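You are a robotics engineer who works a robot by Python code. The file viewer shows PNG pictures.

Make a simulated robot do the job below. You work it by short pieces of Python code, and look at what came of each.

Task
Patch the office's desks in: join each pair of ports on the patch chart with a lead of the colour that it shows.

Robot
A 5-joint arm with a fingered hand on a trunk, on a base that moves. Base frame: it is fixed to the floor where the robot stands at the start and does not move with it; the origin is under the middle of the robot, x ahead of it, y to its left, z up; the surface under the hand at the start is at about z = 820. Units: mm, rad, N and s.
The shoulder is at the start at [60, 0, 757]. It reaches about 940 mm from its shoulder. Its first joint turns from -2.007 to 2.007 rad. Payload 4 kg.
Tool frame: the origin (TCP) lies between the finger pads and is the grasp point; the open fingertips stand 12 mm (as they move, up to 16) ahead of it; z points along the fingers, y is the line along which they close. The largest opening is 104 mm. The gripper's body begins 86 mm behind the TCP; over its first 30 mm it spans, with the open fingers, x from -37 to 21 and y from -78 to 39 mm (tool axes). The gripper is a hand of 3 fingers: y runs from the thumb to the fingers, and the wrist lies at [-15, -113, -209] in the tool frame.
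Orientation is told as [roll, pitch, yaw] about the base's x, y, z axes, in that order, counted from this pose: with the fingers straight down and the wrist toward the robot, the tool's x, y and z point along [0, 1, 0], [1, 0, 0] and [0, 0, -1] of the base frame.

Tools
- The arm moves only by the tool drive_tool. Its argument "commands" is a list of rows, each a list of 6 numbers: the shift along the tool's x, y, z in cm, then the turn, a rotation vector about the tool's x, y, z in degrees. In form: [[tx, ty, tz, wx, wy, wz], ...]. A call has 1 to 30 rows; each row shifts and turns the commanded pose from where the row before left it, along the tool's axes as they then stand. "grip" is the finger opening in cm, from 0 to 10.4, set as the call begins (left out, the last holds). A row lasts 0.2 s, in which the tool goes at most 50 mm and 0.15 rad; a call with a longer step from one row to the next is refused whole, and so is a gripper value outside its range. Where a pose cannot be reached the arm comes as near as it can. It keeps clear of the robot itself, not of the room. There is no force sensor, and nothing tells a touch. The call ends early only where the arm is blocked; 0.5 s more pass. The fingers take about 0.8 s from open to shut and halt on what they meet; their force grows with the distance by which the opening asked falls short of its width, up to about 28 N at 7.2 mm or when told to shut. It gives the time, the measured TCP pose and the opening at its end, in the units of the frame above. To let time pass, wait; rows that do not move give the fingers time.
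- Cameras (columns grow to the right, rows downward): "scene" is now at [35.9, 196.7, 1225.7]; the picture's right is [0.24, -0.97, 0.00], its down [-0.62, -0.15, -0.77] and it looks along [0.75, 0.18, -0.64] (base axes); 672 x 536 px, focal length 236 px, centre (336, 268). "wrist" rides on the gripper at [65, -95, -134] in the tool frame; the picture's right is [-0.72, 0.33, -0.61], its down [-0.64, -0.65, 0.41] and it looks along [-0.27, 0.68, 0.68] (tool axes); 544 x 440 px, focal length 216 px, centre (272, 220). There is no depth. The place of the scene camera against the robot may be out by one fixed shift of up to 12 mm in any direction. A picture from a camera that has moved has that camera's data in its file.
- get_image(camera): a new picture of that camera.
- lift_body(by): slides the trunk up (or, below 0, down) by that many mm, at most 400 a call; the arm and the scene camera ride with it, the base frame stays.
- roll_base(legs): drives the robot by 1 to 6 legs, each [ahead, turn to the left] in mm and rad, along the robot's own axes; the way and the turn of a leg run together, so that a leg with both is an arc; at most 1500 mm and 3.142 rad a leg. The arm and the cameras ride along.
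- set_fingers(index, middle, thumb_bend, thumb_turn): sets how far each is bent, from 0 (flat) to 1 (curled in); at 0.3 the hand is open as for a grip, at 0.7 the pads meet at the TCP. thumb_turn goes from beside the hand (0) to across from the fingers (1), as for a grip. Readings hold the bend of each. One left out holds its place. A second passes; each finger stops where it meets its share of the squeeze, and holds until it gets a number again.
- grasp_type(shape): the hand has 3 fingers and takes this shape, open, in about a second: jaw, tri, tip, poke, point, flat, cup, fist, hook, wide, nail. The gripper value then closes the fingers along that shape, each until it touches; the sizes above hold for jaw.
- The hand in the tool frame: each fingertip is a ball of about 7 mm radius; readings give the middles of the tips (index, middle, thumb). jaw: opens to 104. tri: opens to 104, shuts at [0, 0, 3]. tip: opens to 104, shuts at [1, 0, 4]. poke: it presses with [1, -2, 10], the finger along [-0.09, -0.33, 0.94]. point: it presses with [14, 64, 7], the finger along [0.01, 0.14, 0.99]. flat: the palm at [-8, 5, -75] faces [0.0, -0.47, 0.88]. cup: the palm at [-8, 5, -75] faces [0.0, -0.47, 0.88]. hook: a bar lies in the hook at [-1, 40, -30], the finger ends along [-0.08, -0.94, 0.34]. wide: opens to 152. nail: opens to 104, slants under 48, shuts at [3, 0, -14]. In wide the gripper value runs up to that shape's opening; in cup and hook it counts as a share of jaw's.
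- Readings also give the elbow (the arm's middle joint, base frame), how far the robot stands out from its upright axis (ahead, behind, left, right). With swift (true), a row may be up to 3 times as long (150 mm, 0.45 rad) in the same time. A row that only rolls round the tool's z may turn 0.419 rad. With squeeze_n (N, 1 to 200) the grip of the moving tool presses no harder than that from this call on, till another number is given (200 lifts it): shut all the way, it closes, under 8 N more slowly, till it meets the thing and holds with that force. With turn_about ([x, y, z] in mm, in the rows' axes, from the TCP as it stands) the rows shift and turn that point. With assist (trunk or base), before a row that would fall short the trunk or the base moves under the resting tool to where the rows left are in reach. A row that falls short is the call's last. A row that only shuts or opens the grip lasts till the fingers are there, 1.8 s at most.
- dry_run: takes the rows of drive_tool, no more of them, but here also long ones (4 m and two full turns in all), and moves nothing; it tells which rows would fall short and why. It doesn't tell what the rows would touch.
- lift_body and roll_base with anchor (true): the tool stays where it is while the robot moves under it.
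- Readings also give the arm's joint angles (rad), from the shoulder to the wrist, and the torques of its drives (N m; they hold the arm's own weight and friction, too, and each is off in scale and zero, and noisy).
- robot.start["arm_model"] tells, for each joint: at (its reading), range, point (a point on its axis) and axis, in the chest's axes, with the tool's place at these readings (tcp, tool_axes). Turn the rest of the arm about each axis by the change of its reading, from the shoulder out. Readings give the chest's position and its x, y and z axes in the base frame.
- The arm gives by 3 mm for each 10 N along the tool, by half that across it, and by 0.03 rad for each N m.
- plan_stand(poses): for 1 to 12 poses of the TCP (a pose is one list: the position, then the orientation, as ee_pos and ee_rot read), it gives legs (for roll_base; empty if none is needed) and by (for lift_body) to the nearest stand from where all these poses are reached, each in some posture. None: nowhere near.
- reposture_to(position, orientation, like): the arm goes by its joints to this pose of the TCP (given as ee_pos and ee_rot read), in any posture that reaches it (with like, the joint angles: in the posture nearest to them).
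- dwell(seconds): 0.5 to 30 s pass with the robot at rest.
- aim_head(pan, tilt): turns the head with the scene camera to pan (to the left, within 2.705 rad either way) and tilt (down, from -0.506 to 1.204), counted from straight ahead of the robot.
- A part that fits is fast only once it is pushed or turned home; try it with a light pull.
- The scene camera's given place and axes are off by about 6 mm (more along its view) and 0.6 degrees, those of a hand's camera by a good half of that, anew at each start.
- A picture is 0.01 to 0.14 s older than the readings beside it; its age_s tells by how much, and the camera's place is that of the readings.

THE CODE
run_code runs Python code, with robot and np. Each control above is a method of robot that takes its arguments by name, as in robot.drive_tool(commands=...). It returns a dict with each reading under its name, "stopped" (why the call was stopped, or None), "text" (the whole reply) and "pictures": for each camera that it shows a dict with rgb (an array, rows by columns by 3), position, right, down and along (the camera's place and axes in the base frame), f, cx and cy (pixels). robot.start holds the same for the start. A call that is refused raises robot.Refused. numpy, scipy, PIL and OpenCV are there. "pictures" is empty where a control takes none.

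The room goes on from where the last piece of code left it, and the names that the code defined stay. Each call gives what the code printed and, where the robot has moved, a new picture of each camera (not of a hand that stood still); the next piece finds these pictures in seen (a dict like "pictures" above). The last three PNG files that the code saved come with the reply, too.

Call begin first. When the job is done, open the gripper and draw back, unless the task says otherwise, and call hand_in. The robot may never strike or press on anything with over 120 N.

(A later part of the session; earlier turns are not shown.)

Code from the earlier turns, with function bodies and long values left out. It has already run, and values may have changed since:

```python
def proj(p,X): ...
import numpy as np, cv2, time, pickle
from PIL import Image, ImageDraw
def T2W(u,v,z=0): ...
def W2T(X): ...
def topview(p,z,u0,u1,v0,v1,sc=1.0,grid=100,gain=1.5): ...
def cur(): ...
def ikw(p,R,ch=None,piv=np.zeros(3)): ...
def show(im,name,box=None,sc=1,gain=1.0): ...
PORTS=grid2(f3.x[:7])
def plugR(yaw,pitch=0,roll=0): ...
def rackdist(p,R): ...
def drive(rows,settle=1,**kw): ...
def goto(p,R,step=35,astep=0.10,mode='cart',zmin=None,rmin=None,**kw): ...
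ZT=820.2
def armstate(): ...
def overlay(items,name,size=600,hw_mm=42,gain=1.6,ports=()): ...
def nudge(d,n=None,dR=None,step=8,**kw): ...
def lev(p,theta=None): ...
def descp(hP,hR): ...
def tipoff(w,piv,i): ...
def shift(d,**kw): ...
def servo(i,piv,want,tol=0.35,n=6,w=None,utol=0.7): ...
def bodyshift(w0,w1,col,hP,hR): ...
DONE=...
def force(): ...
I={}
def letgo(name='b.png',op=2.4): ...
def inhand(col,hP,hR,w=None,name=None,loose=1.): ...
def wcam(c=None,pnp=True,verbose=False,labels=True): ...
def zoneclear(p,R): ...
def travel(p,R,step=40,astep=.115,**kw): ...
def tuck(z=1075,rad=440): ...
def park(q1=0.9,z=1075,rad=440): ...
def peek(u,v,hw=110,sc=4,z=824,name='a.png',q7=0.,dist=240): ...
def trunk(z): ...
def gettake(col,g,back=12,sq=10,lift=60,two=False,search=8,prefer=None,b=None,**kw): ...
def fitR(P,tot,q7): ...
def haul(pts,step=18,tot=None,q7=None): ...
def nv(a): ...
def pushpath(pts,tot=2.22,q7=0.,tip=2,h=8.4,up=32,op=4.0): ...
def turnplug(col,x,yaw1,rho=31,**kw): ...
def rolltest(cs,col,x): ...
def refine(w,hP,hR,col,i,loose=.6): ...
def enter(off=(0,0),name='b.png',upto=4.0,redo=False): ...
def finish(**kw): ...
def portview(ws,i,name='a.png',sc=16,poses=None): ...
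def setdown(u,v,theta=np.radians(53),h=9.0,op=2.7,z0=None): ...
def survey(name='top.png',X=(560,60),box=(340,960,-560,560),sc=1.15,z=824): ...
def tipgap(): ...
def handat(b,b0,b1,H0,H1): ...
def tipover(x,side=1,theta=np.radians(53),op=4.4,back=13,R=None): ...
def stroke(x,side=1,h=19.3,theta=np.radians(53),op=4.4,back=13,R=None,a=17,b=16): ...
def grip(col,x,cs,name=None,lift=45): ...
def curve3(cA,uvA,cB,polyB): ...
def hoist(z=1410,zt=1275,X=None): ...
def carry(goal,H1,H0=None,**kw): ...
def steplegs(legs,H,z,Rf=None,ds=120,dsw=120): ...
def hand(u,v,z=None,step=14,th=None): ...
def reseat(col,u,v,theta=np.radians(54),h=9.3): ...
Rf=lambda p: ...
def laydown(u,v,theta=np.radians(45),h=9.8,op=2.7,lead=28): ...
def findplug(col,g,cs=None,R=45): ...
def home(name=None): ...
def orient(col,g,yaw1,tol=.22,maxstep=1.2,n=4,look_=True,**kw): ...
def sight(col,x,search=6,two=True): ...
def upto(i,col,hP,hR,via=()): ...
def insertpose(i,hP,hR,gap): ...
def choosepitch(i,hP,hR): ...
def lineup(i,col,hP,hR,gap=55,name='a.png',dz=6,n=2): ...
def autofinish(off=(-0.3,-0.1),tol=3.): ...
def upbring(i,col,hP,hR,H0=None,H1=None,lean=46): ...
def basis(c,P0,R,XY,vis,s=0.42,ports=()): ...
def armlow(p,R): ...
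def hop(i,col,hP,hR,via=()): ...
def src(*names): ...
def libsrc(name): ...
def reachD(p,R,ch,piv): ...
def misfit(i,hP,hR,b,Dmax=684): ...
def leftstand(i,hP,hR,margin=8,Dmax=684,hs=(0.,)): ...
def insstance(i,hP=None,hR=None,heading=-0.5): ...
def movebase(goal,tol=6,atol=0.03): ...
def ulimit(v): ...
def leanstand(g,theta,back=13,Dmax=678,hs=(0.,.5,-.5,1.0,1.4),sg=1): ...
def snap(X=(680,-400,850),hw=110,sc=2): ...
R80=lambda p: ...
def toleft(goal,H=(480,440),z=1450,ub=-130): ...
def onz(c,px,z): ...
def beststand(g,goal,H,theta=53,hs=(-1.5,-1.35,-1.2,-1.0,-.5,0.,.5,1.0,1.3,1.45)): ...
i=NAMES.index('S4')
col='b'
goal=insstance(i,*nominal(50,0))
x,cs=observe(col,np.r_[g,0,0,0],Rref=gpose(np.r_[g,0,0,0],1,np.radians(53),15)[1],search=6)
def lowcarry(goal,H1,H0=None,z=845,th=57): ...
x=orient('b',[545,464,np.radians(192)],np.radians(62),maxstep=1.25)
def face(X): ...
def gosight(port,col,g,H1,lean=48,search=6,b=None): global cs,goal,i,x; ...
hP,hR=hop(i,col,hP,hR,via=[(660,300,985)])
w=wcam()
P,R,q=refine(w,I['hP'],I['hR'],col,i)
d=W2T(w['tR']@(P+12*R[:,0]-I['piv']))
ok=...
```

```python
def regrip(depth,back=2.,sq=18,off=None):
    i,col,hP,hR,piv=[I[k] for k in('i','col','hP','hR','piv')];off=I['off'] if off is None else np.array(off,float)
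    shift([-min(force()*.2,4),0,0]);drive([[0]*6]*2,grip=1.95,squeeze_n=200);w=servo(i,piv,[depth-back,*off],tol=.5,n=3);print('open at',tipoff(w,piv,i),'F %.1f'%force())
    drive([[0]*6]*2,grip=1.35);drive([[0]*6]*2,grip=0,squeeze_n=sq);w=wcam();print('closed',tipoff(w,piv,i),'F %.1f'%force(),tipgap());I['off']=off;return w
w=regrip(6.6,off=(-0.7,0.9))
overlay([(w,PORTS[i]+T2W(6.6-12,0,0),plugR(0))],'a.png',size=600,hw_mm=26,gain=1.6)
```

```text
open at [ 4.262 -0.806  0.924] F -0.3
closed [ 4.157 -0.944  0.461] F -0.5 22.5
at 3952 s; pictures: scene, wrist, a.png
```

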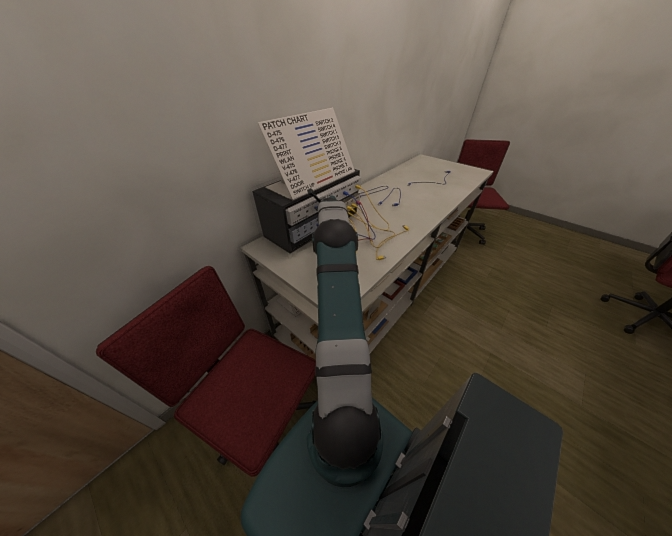

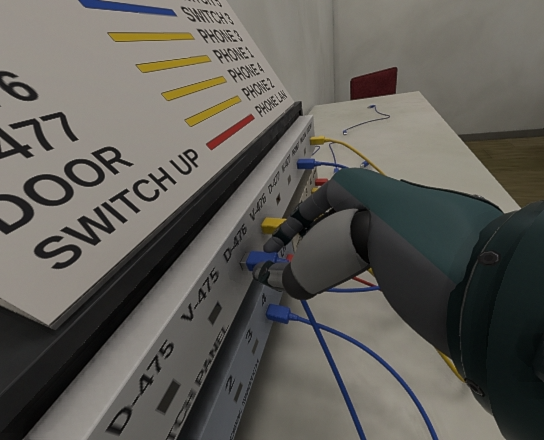

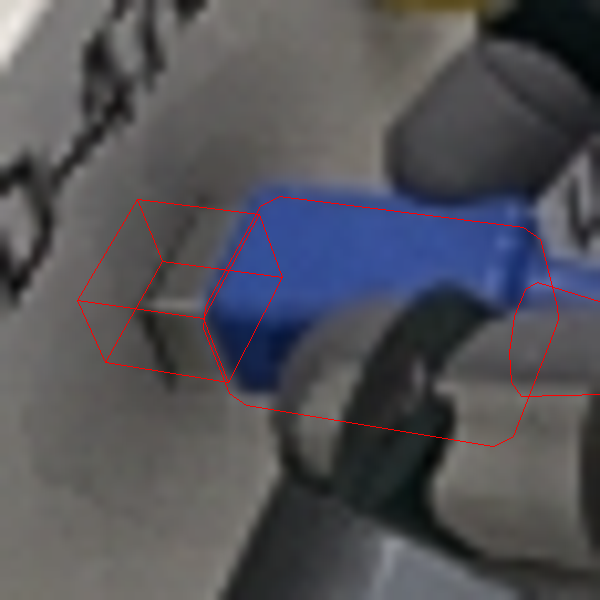

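```python
def push2(d0,off=(0,0),Fmax=25,step=1.8):
    i,col,hP,hR,piv=[I[k] for k in('i','col','hP','hR','piv')];off=np.array(off,float)
    w0=wcam();t0=tipoff(w0,piv,i)[0];hP2=hP+(d0-t0)*hR[:,0];w=w0;dep=[];done=False
    for k in range(14):
        t=tipoff(w,piv,i);e=np.r_[0,off]-t;e[1:]=np.clip(e[1:]*0.5,-.6,.6);e[0]=step
        shift(e);w=wcam();bs=bodyshift(w0,w,col,hP2,hR);t=tipoff(w,piv,i);d=d0+t[0]-t0-bs[0]/1.05;dep.append(d);F=force()
        print(' ',np.round(t,1),np.round(bs,1),'depth %.1f F %.1f gap %.1f'%(d,F,tipgap()))
        if d>11 and F>14 and len(dep)>1 and d-dep[-2]<0.5: done=True;break
        if tipgap()<18 or F>Fmax or abs(bs[1])>3.5 or bs[0]>6.5: done=11.5<d<14;break
    I['w']=w;return done
ok=push2(6.6,off=(0,0))
if ok: letgo()
else: overlay([(I['w'],PORTS[i]+T2W(6.6-12,0,0),plugR(0))],'a.png',size=600,hw_mm=26,gain=1.6)
print(ok,DONE)
```

```text
[ 4.5 -0.8  0.5] [ 0.5  0.  -0.2] depth 6.5 F 3.0 gap 23.4
  [ 4.9 -0.7  0.7] [ 0.9  0.  -0.1] depth 6.5 F 5.2 gap 23.4
  [ 5.4 -0.6  1.1] [ 1.5  0.3 -0.3] depth 6.5 F 8.9 gap 24.1
  [ 6.  -0.6  1. ] [ 1.9  0.3 -0.2] depth 6.7 F 11.6 gap 24.0
  [ 7.  -0.6  1.3] [ 2.2  0.5 -0.5] depth 7.3 F 15.4 gap 24.0
  [9.5 0.3 0.5] [ 1.4 -0.5  1. ] depth 10.5 F 11.6 gap 23.5
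  [10.7  0.4  0.3] [ 1.4 -0.5  1.3] depth 11.8 F 12.8 gap 22.1
  [11.1  0.3  0.2] [ 1.7 -0.5  1.1] depth 12.0 F 16.0 gap 22.1
pulled with 2.5 N [ 8.199  1.209 -2.33 ]
gap to the panel -0.4 0.1
True {'P4': 'y', 'PLAN': 'r', 'S5': 'b', 'SUP': 'r', 'P3': 'y', 'P2': 'y', 'P1': 'y', 'DOOR': 'y', 'PRINT': 'b', 'V476': 'y', 'S4': 'b', 'D476': 'b'}
at 3964 s; pictures: scene, wrist, b.png
```

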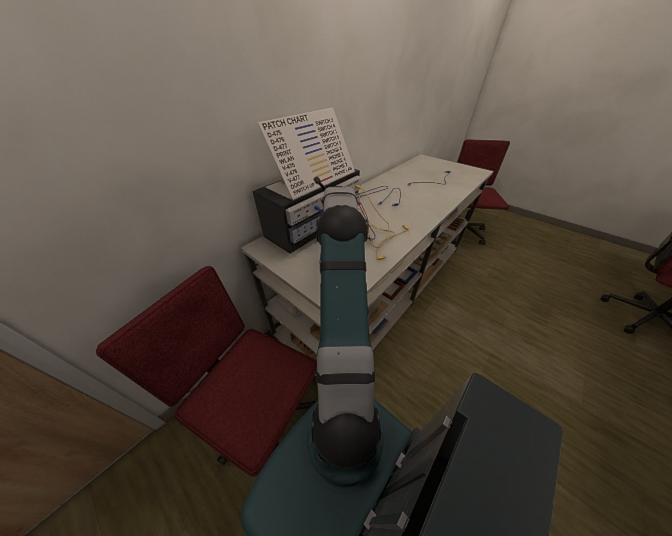

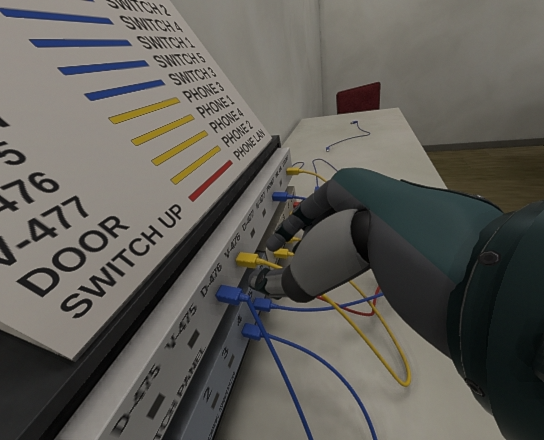

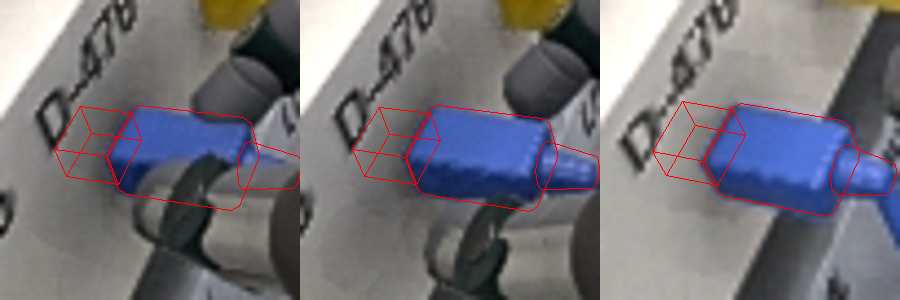

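```python
shift([-30,0,40]);tuck()
peek(580,330,hw=180,sc=2.8,dist=330)
Image.fromarray(wcam()['rgb']).resize((1088,880),Image.LANCZOS).save('b.png')
```

```text
goto off by [-0.26   5.512  2.   ] 0.004
at 3975 s; pictures: scene, wrist, a.png, b.png
```

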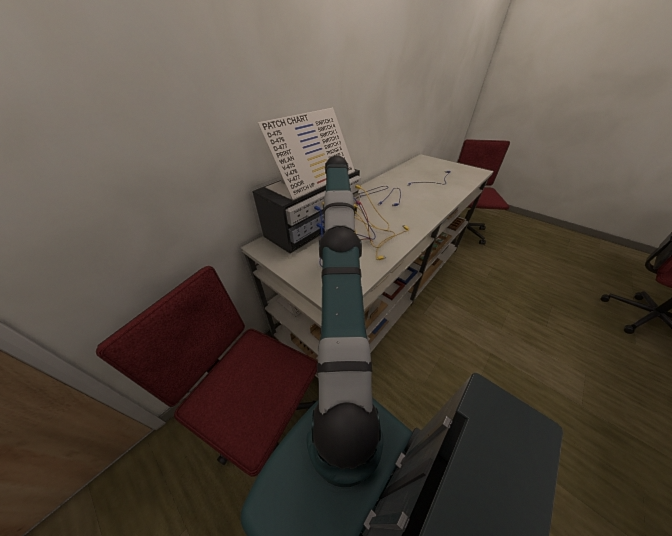

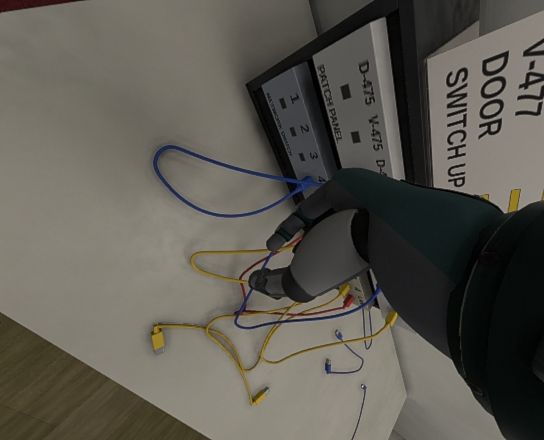

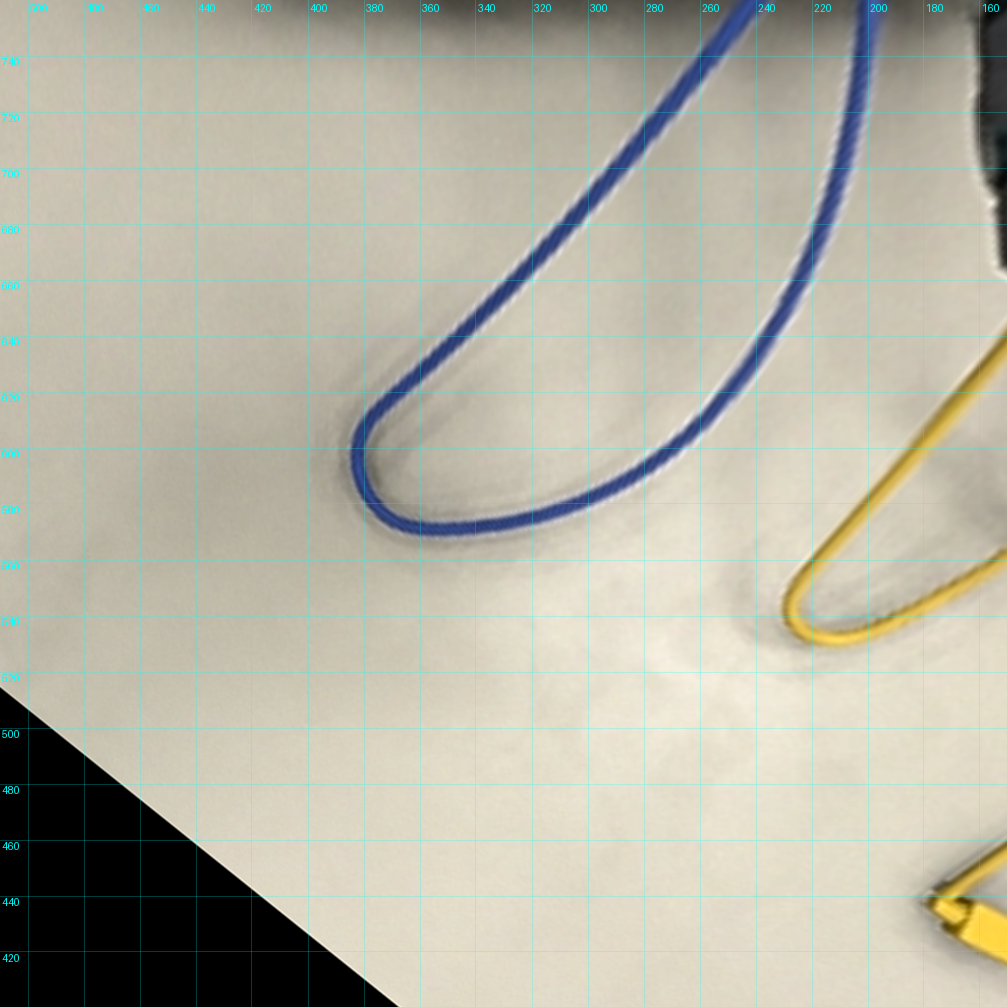

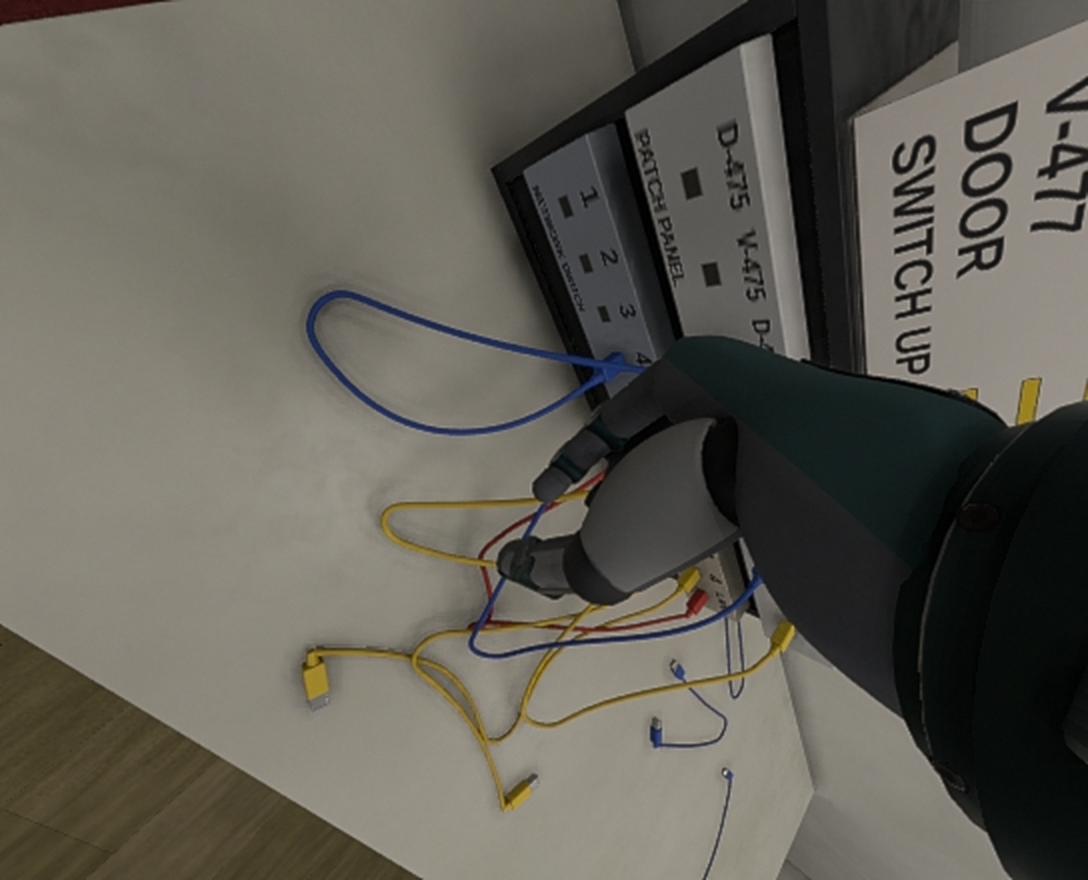

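```python
def sweep(pts,h=14.5,th=0,up=110,step=10):
    drive([[0]*6],grip=0,squeeze_n=5);th=np.radians(th)
    P=T2W(*pts[0][:2],ZT+h+25);travel(P,lev(P,th));w=wcam();nudge(T2W(*pts[0][:2],ZT+h)-w['tp'],step=6);w=wcam();e=cur()[0]-w['tp']
    for a in pts[1:]:
        P=T2W(a[0],a[1],ZT+(a[2] if len(a)>2 else h))+e;goto(P,lev(P,th),step=step,settle=0)
    drive([[0]*6]*2);w=wcam();return w
trunk(1000)
w=sweep([(622,415),(590,385),(555,335),(535,280),(530,235),(535,200)])
Image.fromarray(w['rgb']).resize((1088,880),Image.LANCZOS).save('b.png')
```

```text
Traceback (most recent call last):
  File "code254", line 8, in <module>
    w=sweep([(622,415),(590,385),(555,335),(535,280),(530,235),(535,200)])
  File "code254", line 3, in sweep
    P=T2W(*pts[0][:2],ZT+h+25);travel(P,lev(P,th));w=wcam();nudge(T2W(*pts[0][:2],ZT+h)-w['tp'],step=6);w=wcam();e=cur()[0]-w['tp']
                               ~~~~~~^^^^^^^^^^^^^
ValueError: no safe way
at 3978 s; pictures: scene, wrist
```

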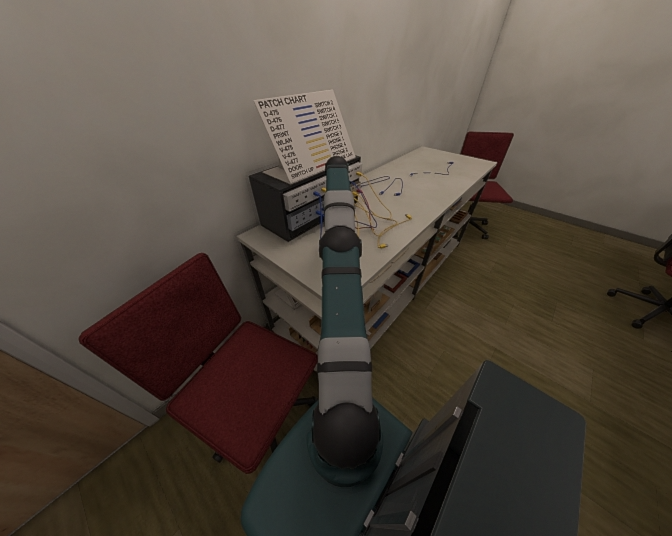

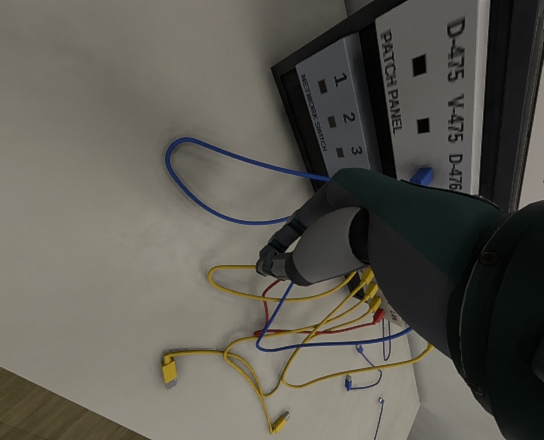

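```python
print(W2T(cur()[0]),rackdist(*cur()),zoneclear(*cur()),armstate())
shift([-50,50,50]);tuck()
P=T2W(622,415,ZT+40);print(ikw(P,lev(P,0.))[:2],rackdist(P,lev(P,0.)),ikw(T2W(535,200,835),lev(T2W(535,200,835),0.))[:2])
libsrc('zoneclear');libsrc('raised')
```

```text
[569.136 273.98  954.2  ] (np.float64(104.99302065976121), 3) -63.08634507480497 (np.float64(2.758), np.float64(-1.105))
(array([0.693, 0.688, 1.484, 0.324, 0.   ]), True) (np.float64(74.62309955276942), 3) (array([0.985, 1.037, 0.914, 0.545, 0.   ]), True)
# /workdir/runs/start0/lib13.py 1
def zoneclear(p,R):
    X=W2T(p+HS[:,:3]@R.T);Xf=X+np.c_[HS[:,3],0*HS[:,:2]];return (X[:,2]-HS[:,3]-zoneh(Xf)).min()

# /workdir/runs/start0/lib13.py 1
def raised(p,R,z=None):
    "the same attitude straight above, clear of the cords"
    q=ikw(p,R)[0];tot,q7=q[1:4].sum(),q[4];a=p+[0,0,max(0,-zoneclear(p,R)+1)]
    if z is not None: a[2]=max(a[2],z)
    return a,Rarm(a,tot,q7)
at 3985 s; pictures: scene, wrist
```

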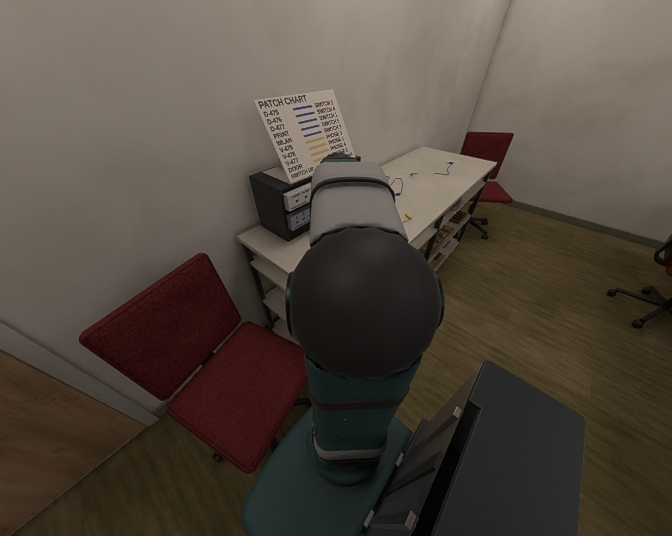

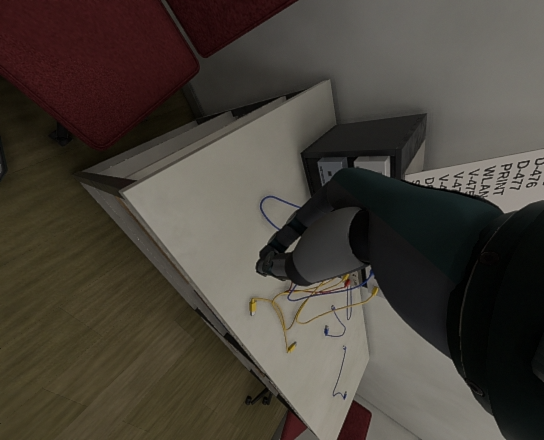

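```python
def sweep(pts,h=14.5,th=0,step=10,via=None):
    drive([[0]*6],grip=0,squeeze_n=5);th=np.radians(th)
    if via is not None: P=T2W(*via);goto(P,lev(P,th),step=30,rmin=15)
    P=T2W(*pts[0][:2],ZT+h+25);goto(P,lev(P,th),step=25,rmin=15);w=wcam();nudge(T2W(*pts[0][:2],ZT+h)-w['tp'],step=6);w=wcam();e=cur()[0]-w['tp']
    for a in pts[1:]:
        P=T2W(a[0],a[1],ZT+(a[2] if len(a)>2 else h))+e;goto(P,lev(P,th),step=step,settle=0)
    drive([[0]*6]*2);w=wcam();return w
w=sweep([(625,418),(590,385),(555,335),(535,280),(530,235),(535,200)],via=(580,450,980))
Image.fromarray(w['rgb']).resize((1088,880),Image.LANCZOS).save('b.png')
```

```text
at 3999 s; pictures: scene, wrist, b.png
```

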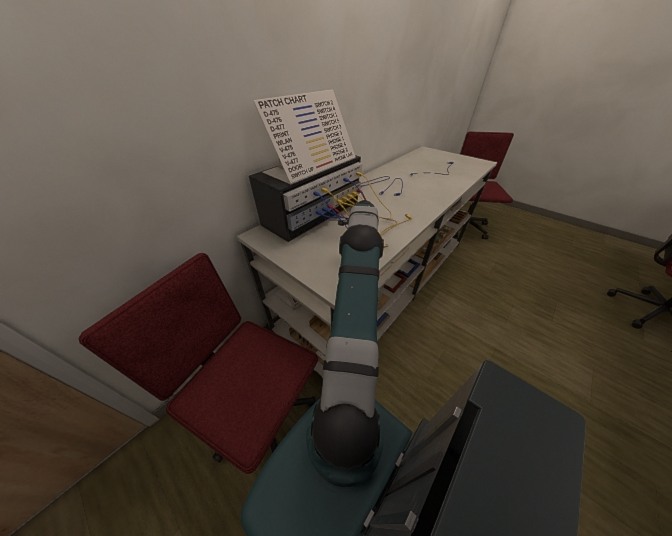

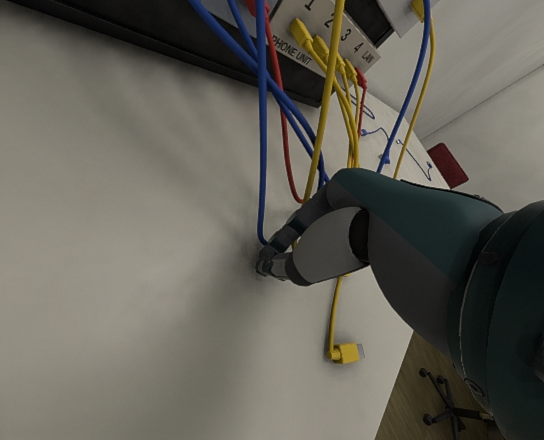

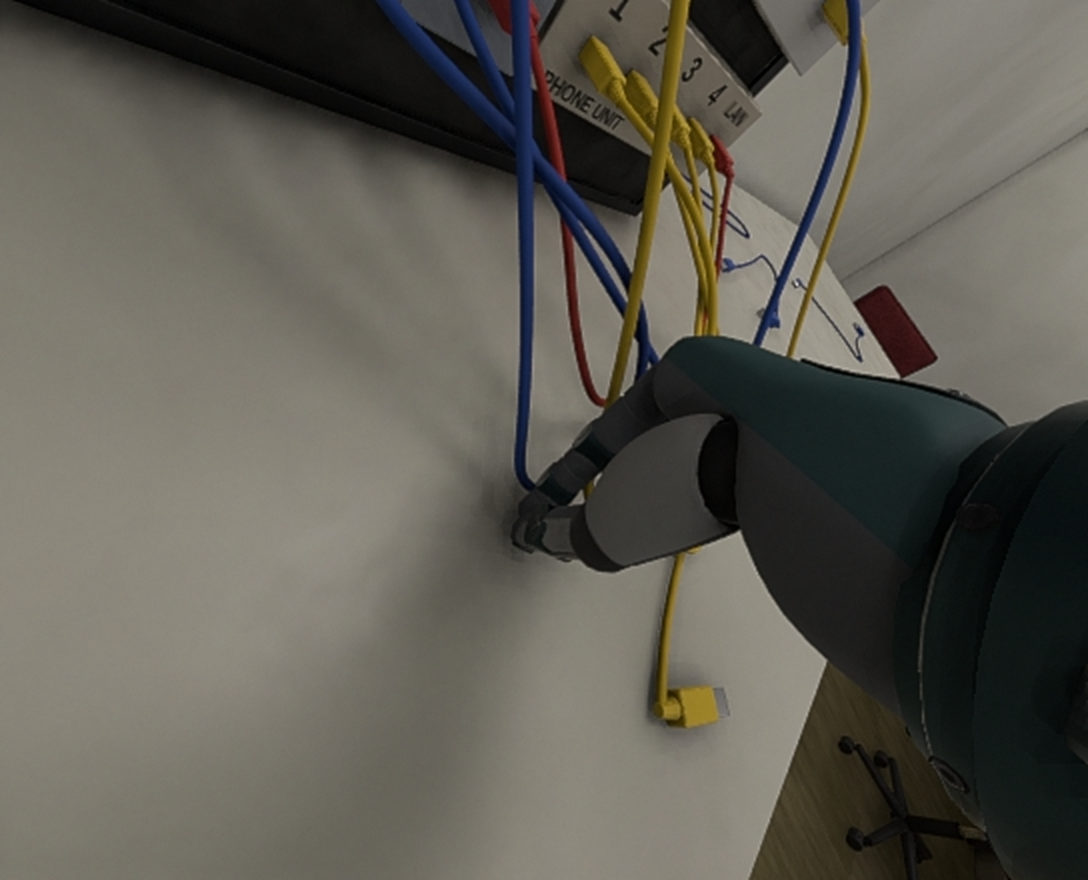

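```python
hand(510,235,838,th=0,step=8);hand(470,300,860,th=0,step=15);hand(480,400,940,th=10,step=25)
w=wcam();topview(w,824,400,760,80,440,2.6,20,1.5).save('a.png')
```

```text
at 4004 s; pictures: scene, wrist, a.png
```

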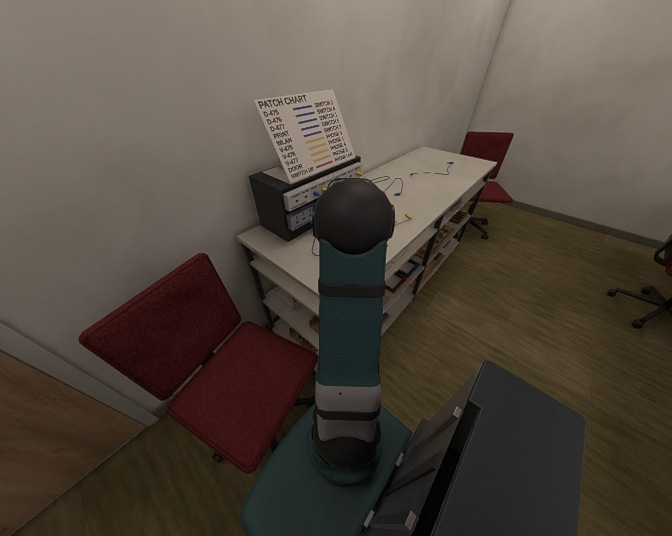

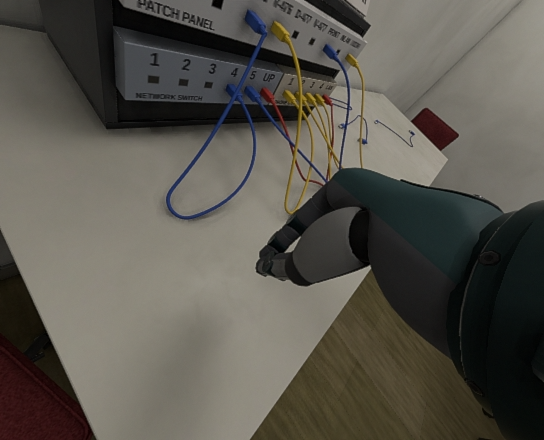

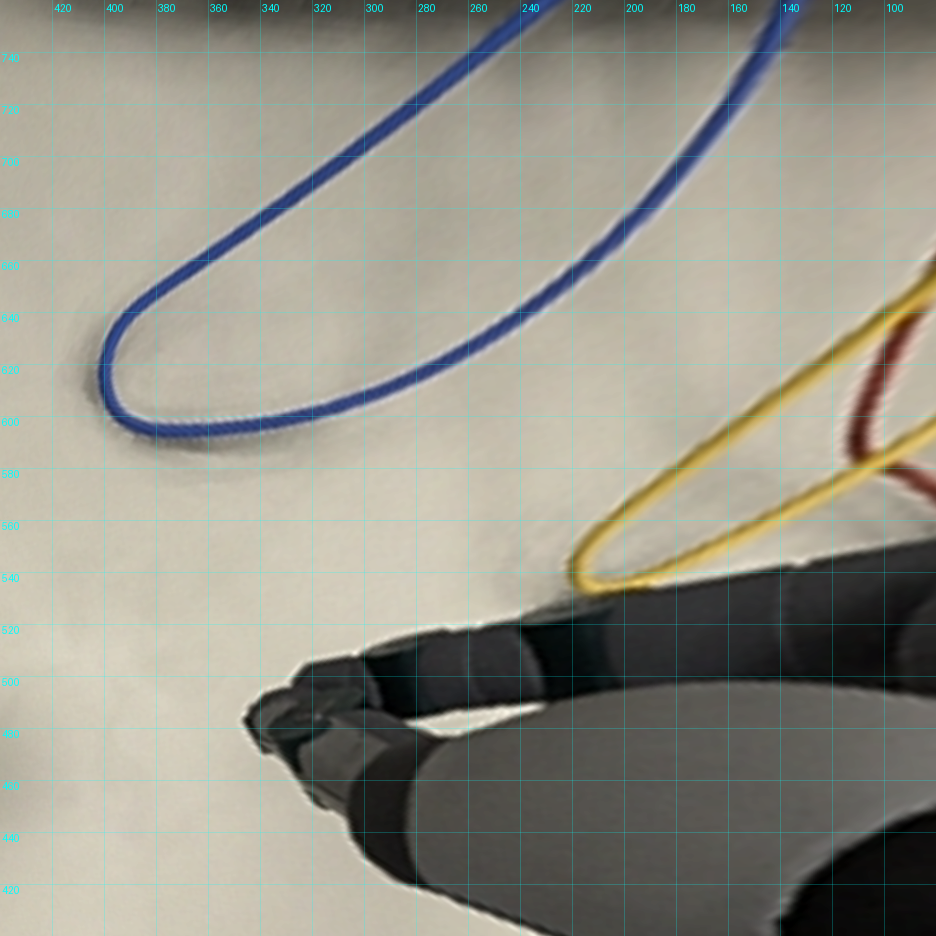

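```python
from PIL import ImageDraw
def drawline(c,pts,name=None,sc=2,col_=(255,0,0)):
    im=Image.fromarray(c['rgb']).resize((c['rgb'].shape[1]*sc,c['rgb'].shape[0]*sc),Image.LANCZOS);d=ImageDraw.Draw(im)
    for X in pts:
        p=proj(c,T2W(*X))*sc;d.ellipse([p[0]-3,p[1]-3,p[0]+3,p[1]+3],outline=col_)
    if name: im.save(name)
    return np.array(im)
B_=np.array([711,254,1009.]);A_=np.array([640,387,832.])
pts=[B_+(A_-B_)*t for t in np.linspace(0,1,9)]
w1=w
hand(560,400,1000,th=50,step=20);w2=wcam()
show(np.hstack([drawline(w1,pts)[:600,200:800],drawline(w2,pts)[200:800,200:800]]),'a.png')
```

```text
at 4007 s; pictures: scene, wrist, a.png
```

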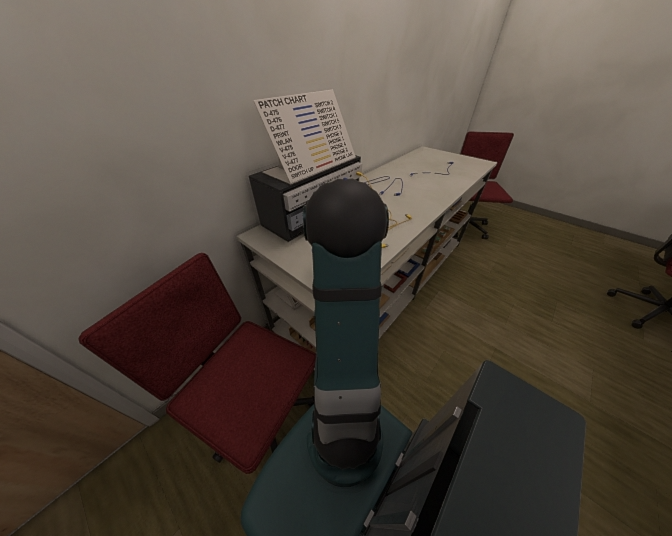

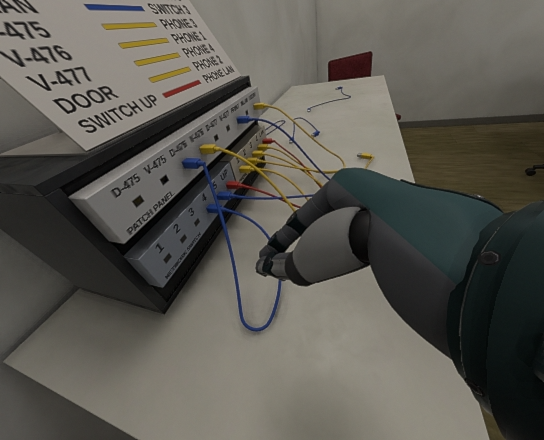

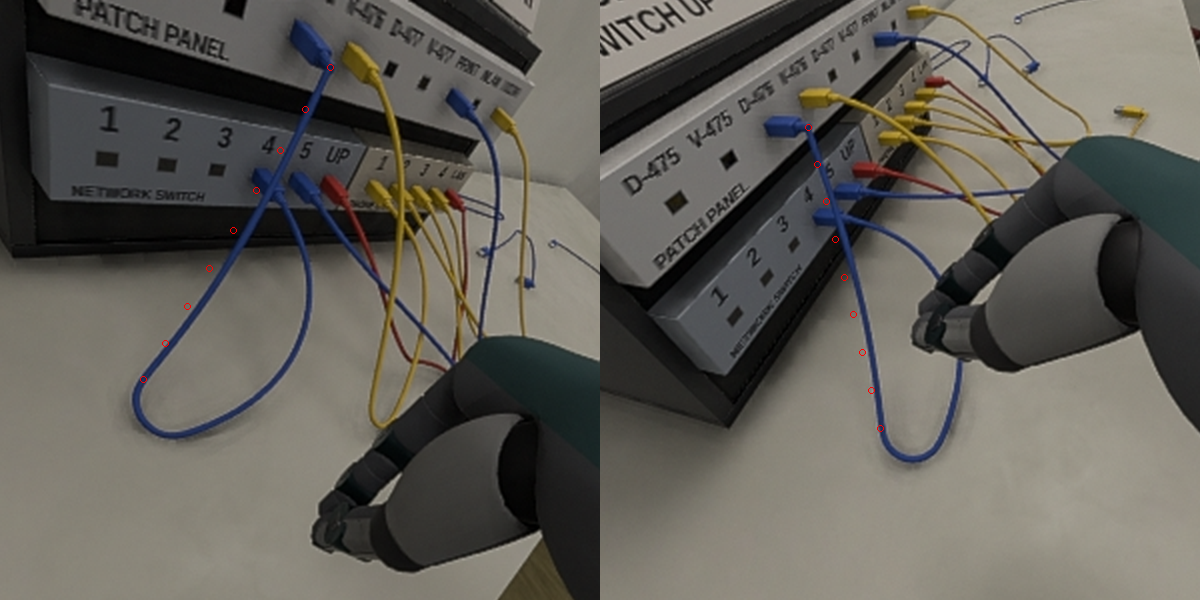

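```python
trunk(1040)
drive([[0]*6]*2,grip=3.6,squeeze_n=200)
C_=np.array([684,288,955.]);zt=np.array([.707,0,-.707])
hand(*(C_-45*zt),th=45,step=20);w=wcam();e=W2T(cur()[0]-w['tp'])
hand(*(C_+15*zt+e),th=45,step=8);w1=wcam()
drive([[0]*6]*3,grip=0,squeeze_n=4);w2=wcam()
show(np.hstack([drawline(c,[C_])[300:750,330:780] for c in(w,w1,w2)]),'a.png');print(tipgap())
```

```text
8.8
at 4016 s; pictures: scene, wrist, a.png
```

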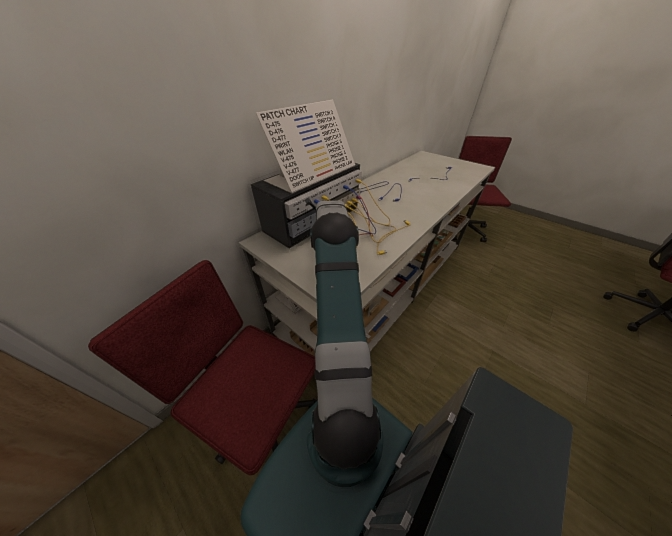

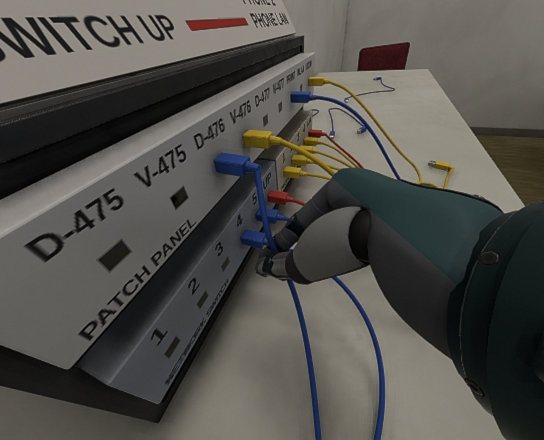

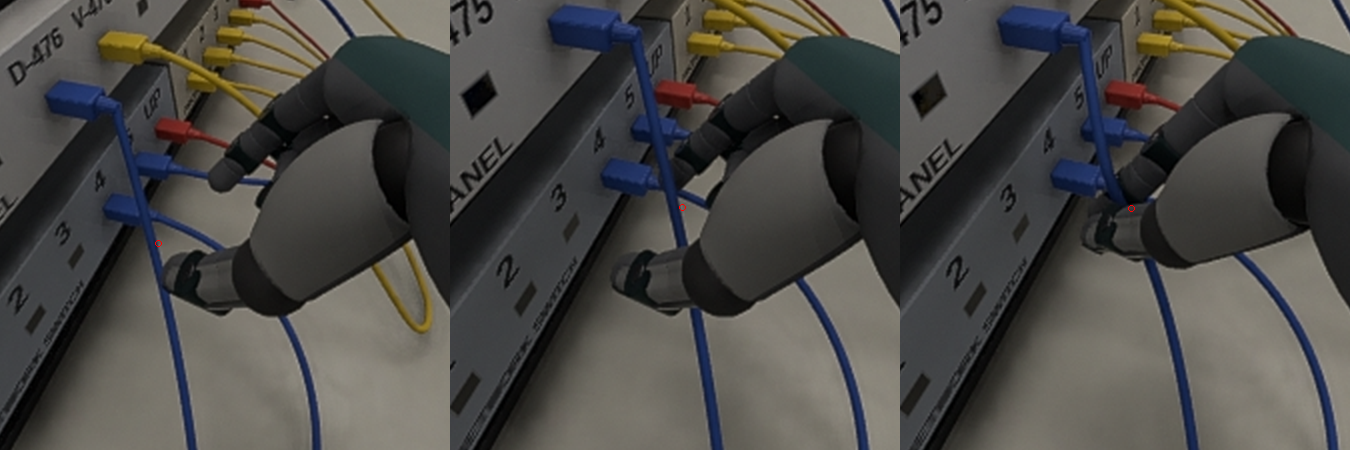

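```python
d0=(C_-B_);r_=np.linalg.norm(d0);d0/=r_;d1=np.array([-1,-.03,.05]);d1/=np.linalg.norm(d1);om=np.arccos(d0@d1);ims=[]
for t in(.25,.5,.75,.9,1.0):
    d=(np.sin((1-t)*om)*d0+np.sin(t*om)*d1)/np.sin(om);X=B_+(r_-3)*d
    hand(*(X+14*zt+e),th=45,step=6);w=wcam();print(t,np.round(X),'F %.1f'%force(),tipgap());ims.append(np.array(Image.fromarray(w['rgb'][130:370,160:380]).resize((352,384),Image.LANCZOS)))
    if abs(force())>4: break
show(np.hstack(ims),'a.png')
```

```text
0.25 [668. 281. 966.] F -0.8 7.5
0.5 [655. 273. 979.] F -0.1 7.5
0.75 [647. 263. 995.] F 1.0 7.5
0.9 [ 645.  256. 1005.] F 1.3 7.5
1.0 [ 645.  252. 1012.] F 0.5 7.5
at 4022 s; pictures: scene, wrist, a.png
```

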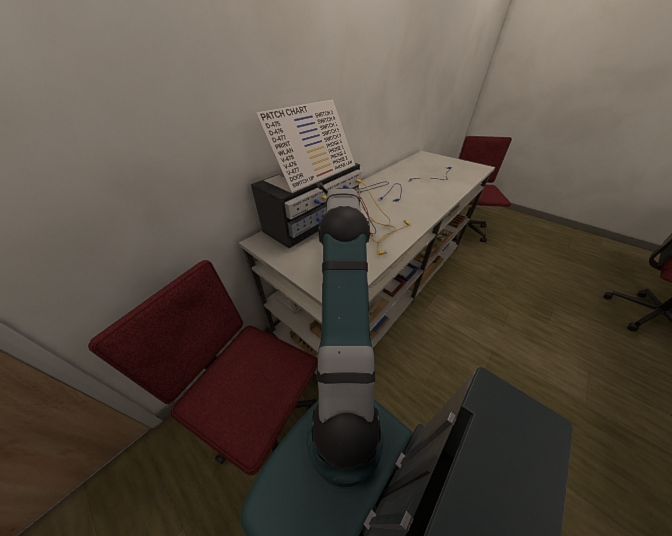

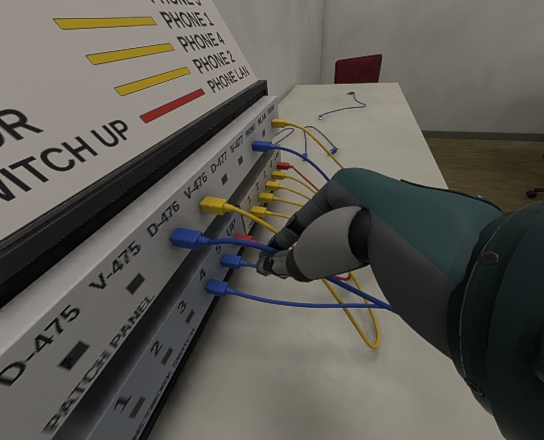

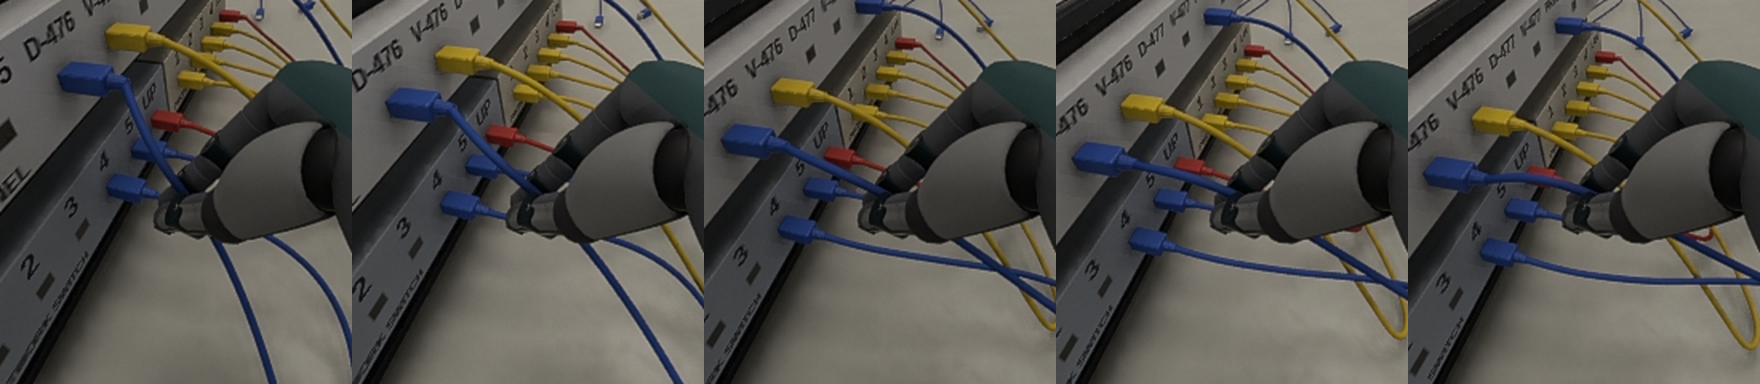

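```python
shift([0,-8,-6]);shift([3,0,-14]);w=wcam();ims=[w['rgb']]
drive([[0]*6]*2,grip=2.6,squeeze_n=200);ims.append(wcam()['rgb'])
shift([-25,5,55]);hand(580,380,1050,th=45,step=20);ims.append(wcam()['rgb']);show(np.hstack(ims),'a.png')
```

```text
at 4032 s; pictures: scene, wrist, a.png
```

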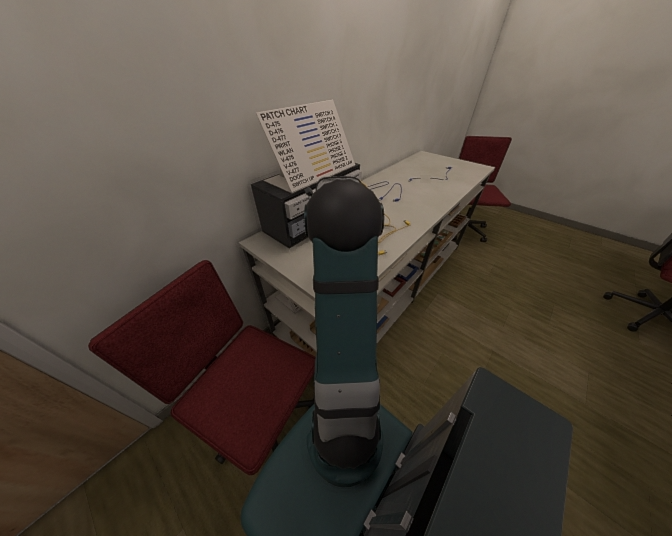

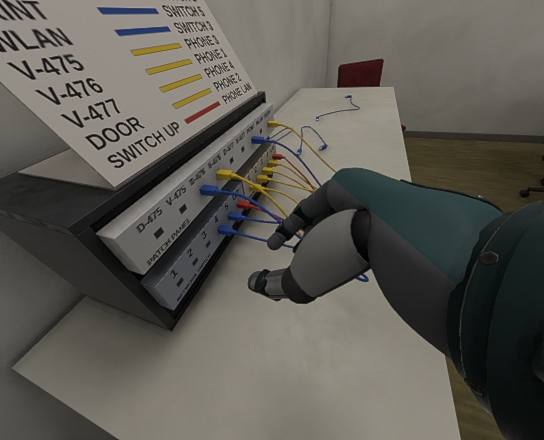

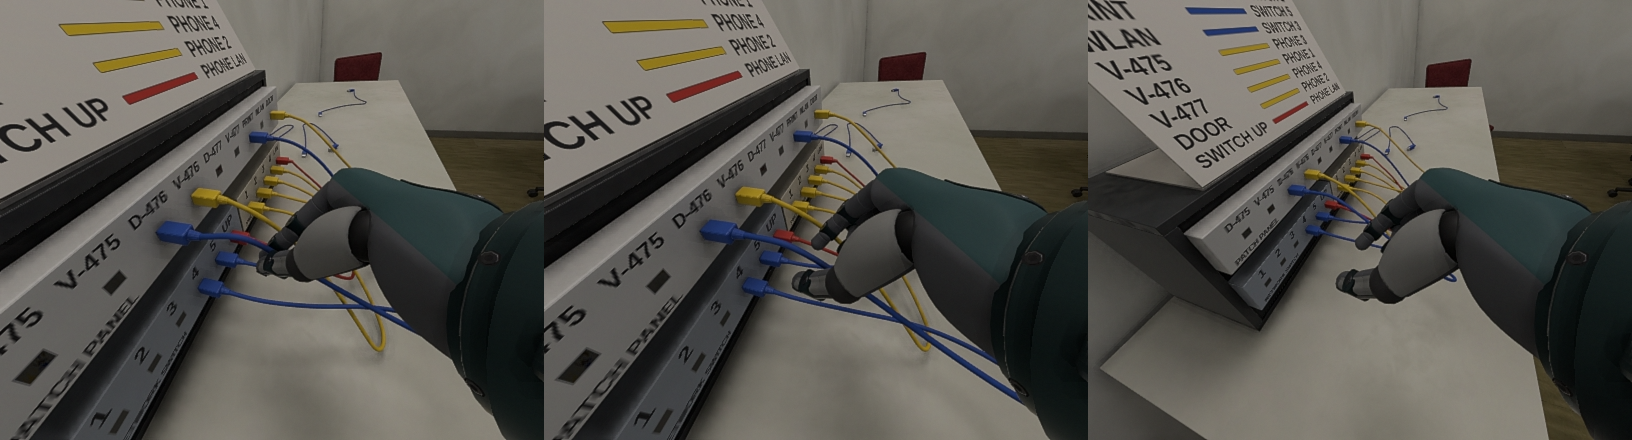

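```python
hand(470,400,980,th=10,step=25);w=wcam();Image.fromarray(w['rgb']).resize((1088,880),Image.LANCZOS).save('a.png')
tuck();trunk(1000);tuck();movebase(np.array([-10,-500,-0.0]));park(1.2)
c=survey(X=(680,-600),box=(340,1000,-1250,-50),sc=1.05)
```

```text
at 4061 s; pictures: scene, wrist, a.png, top.png
```

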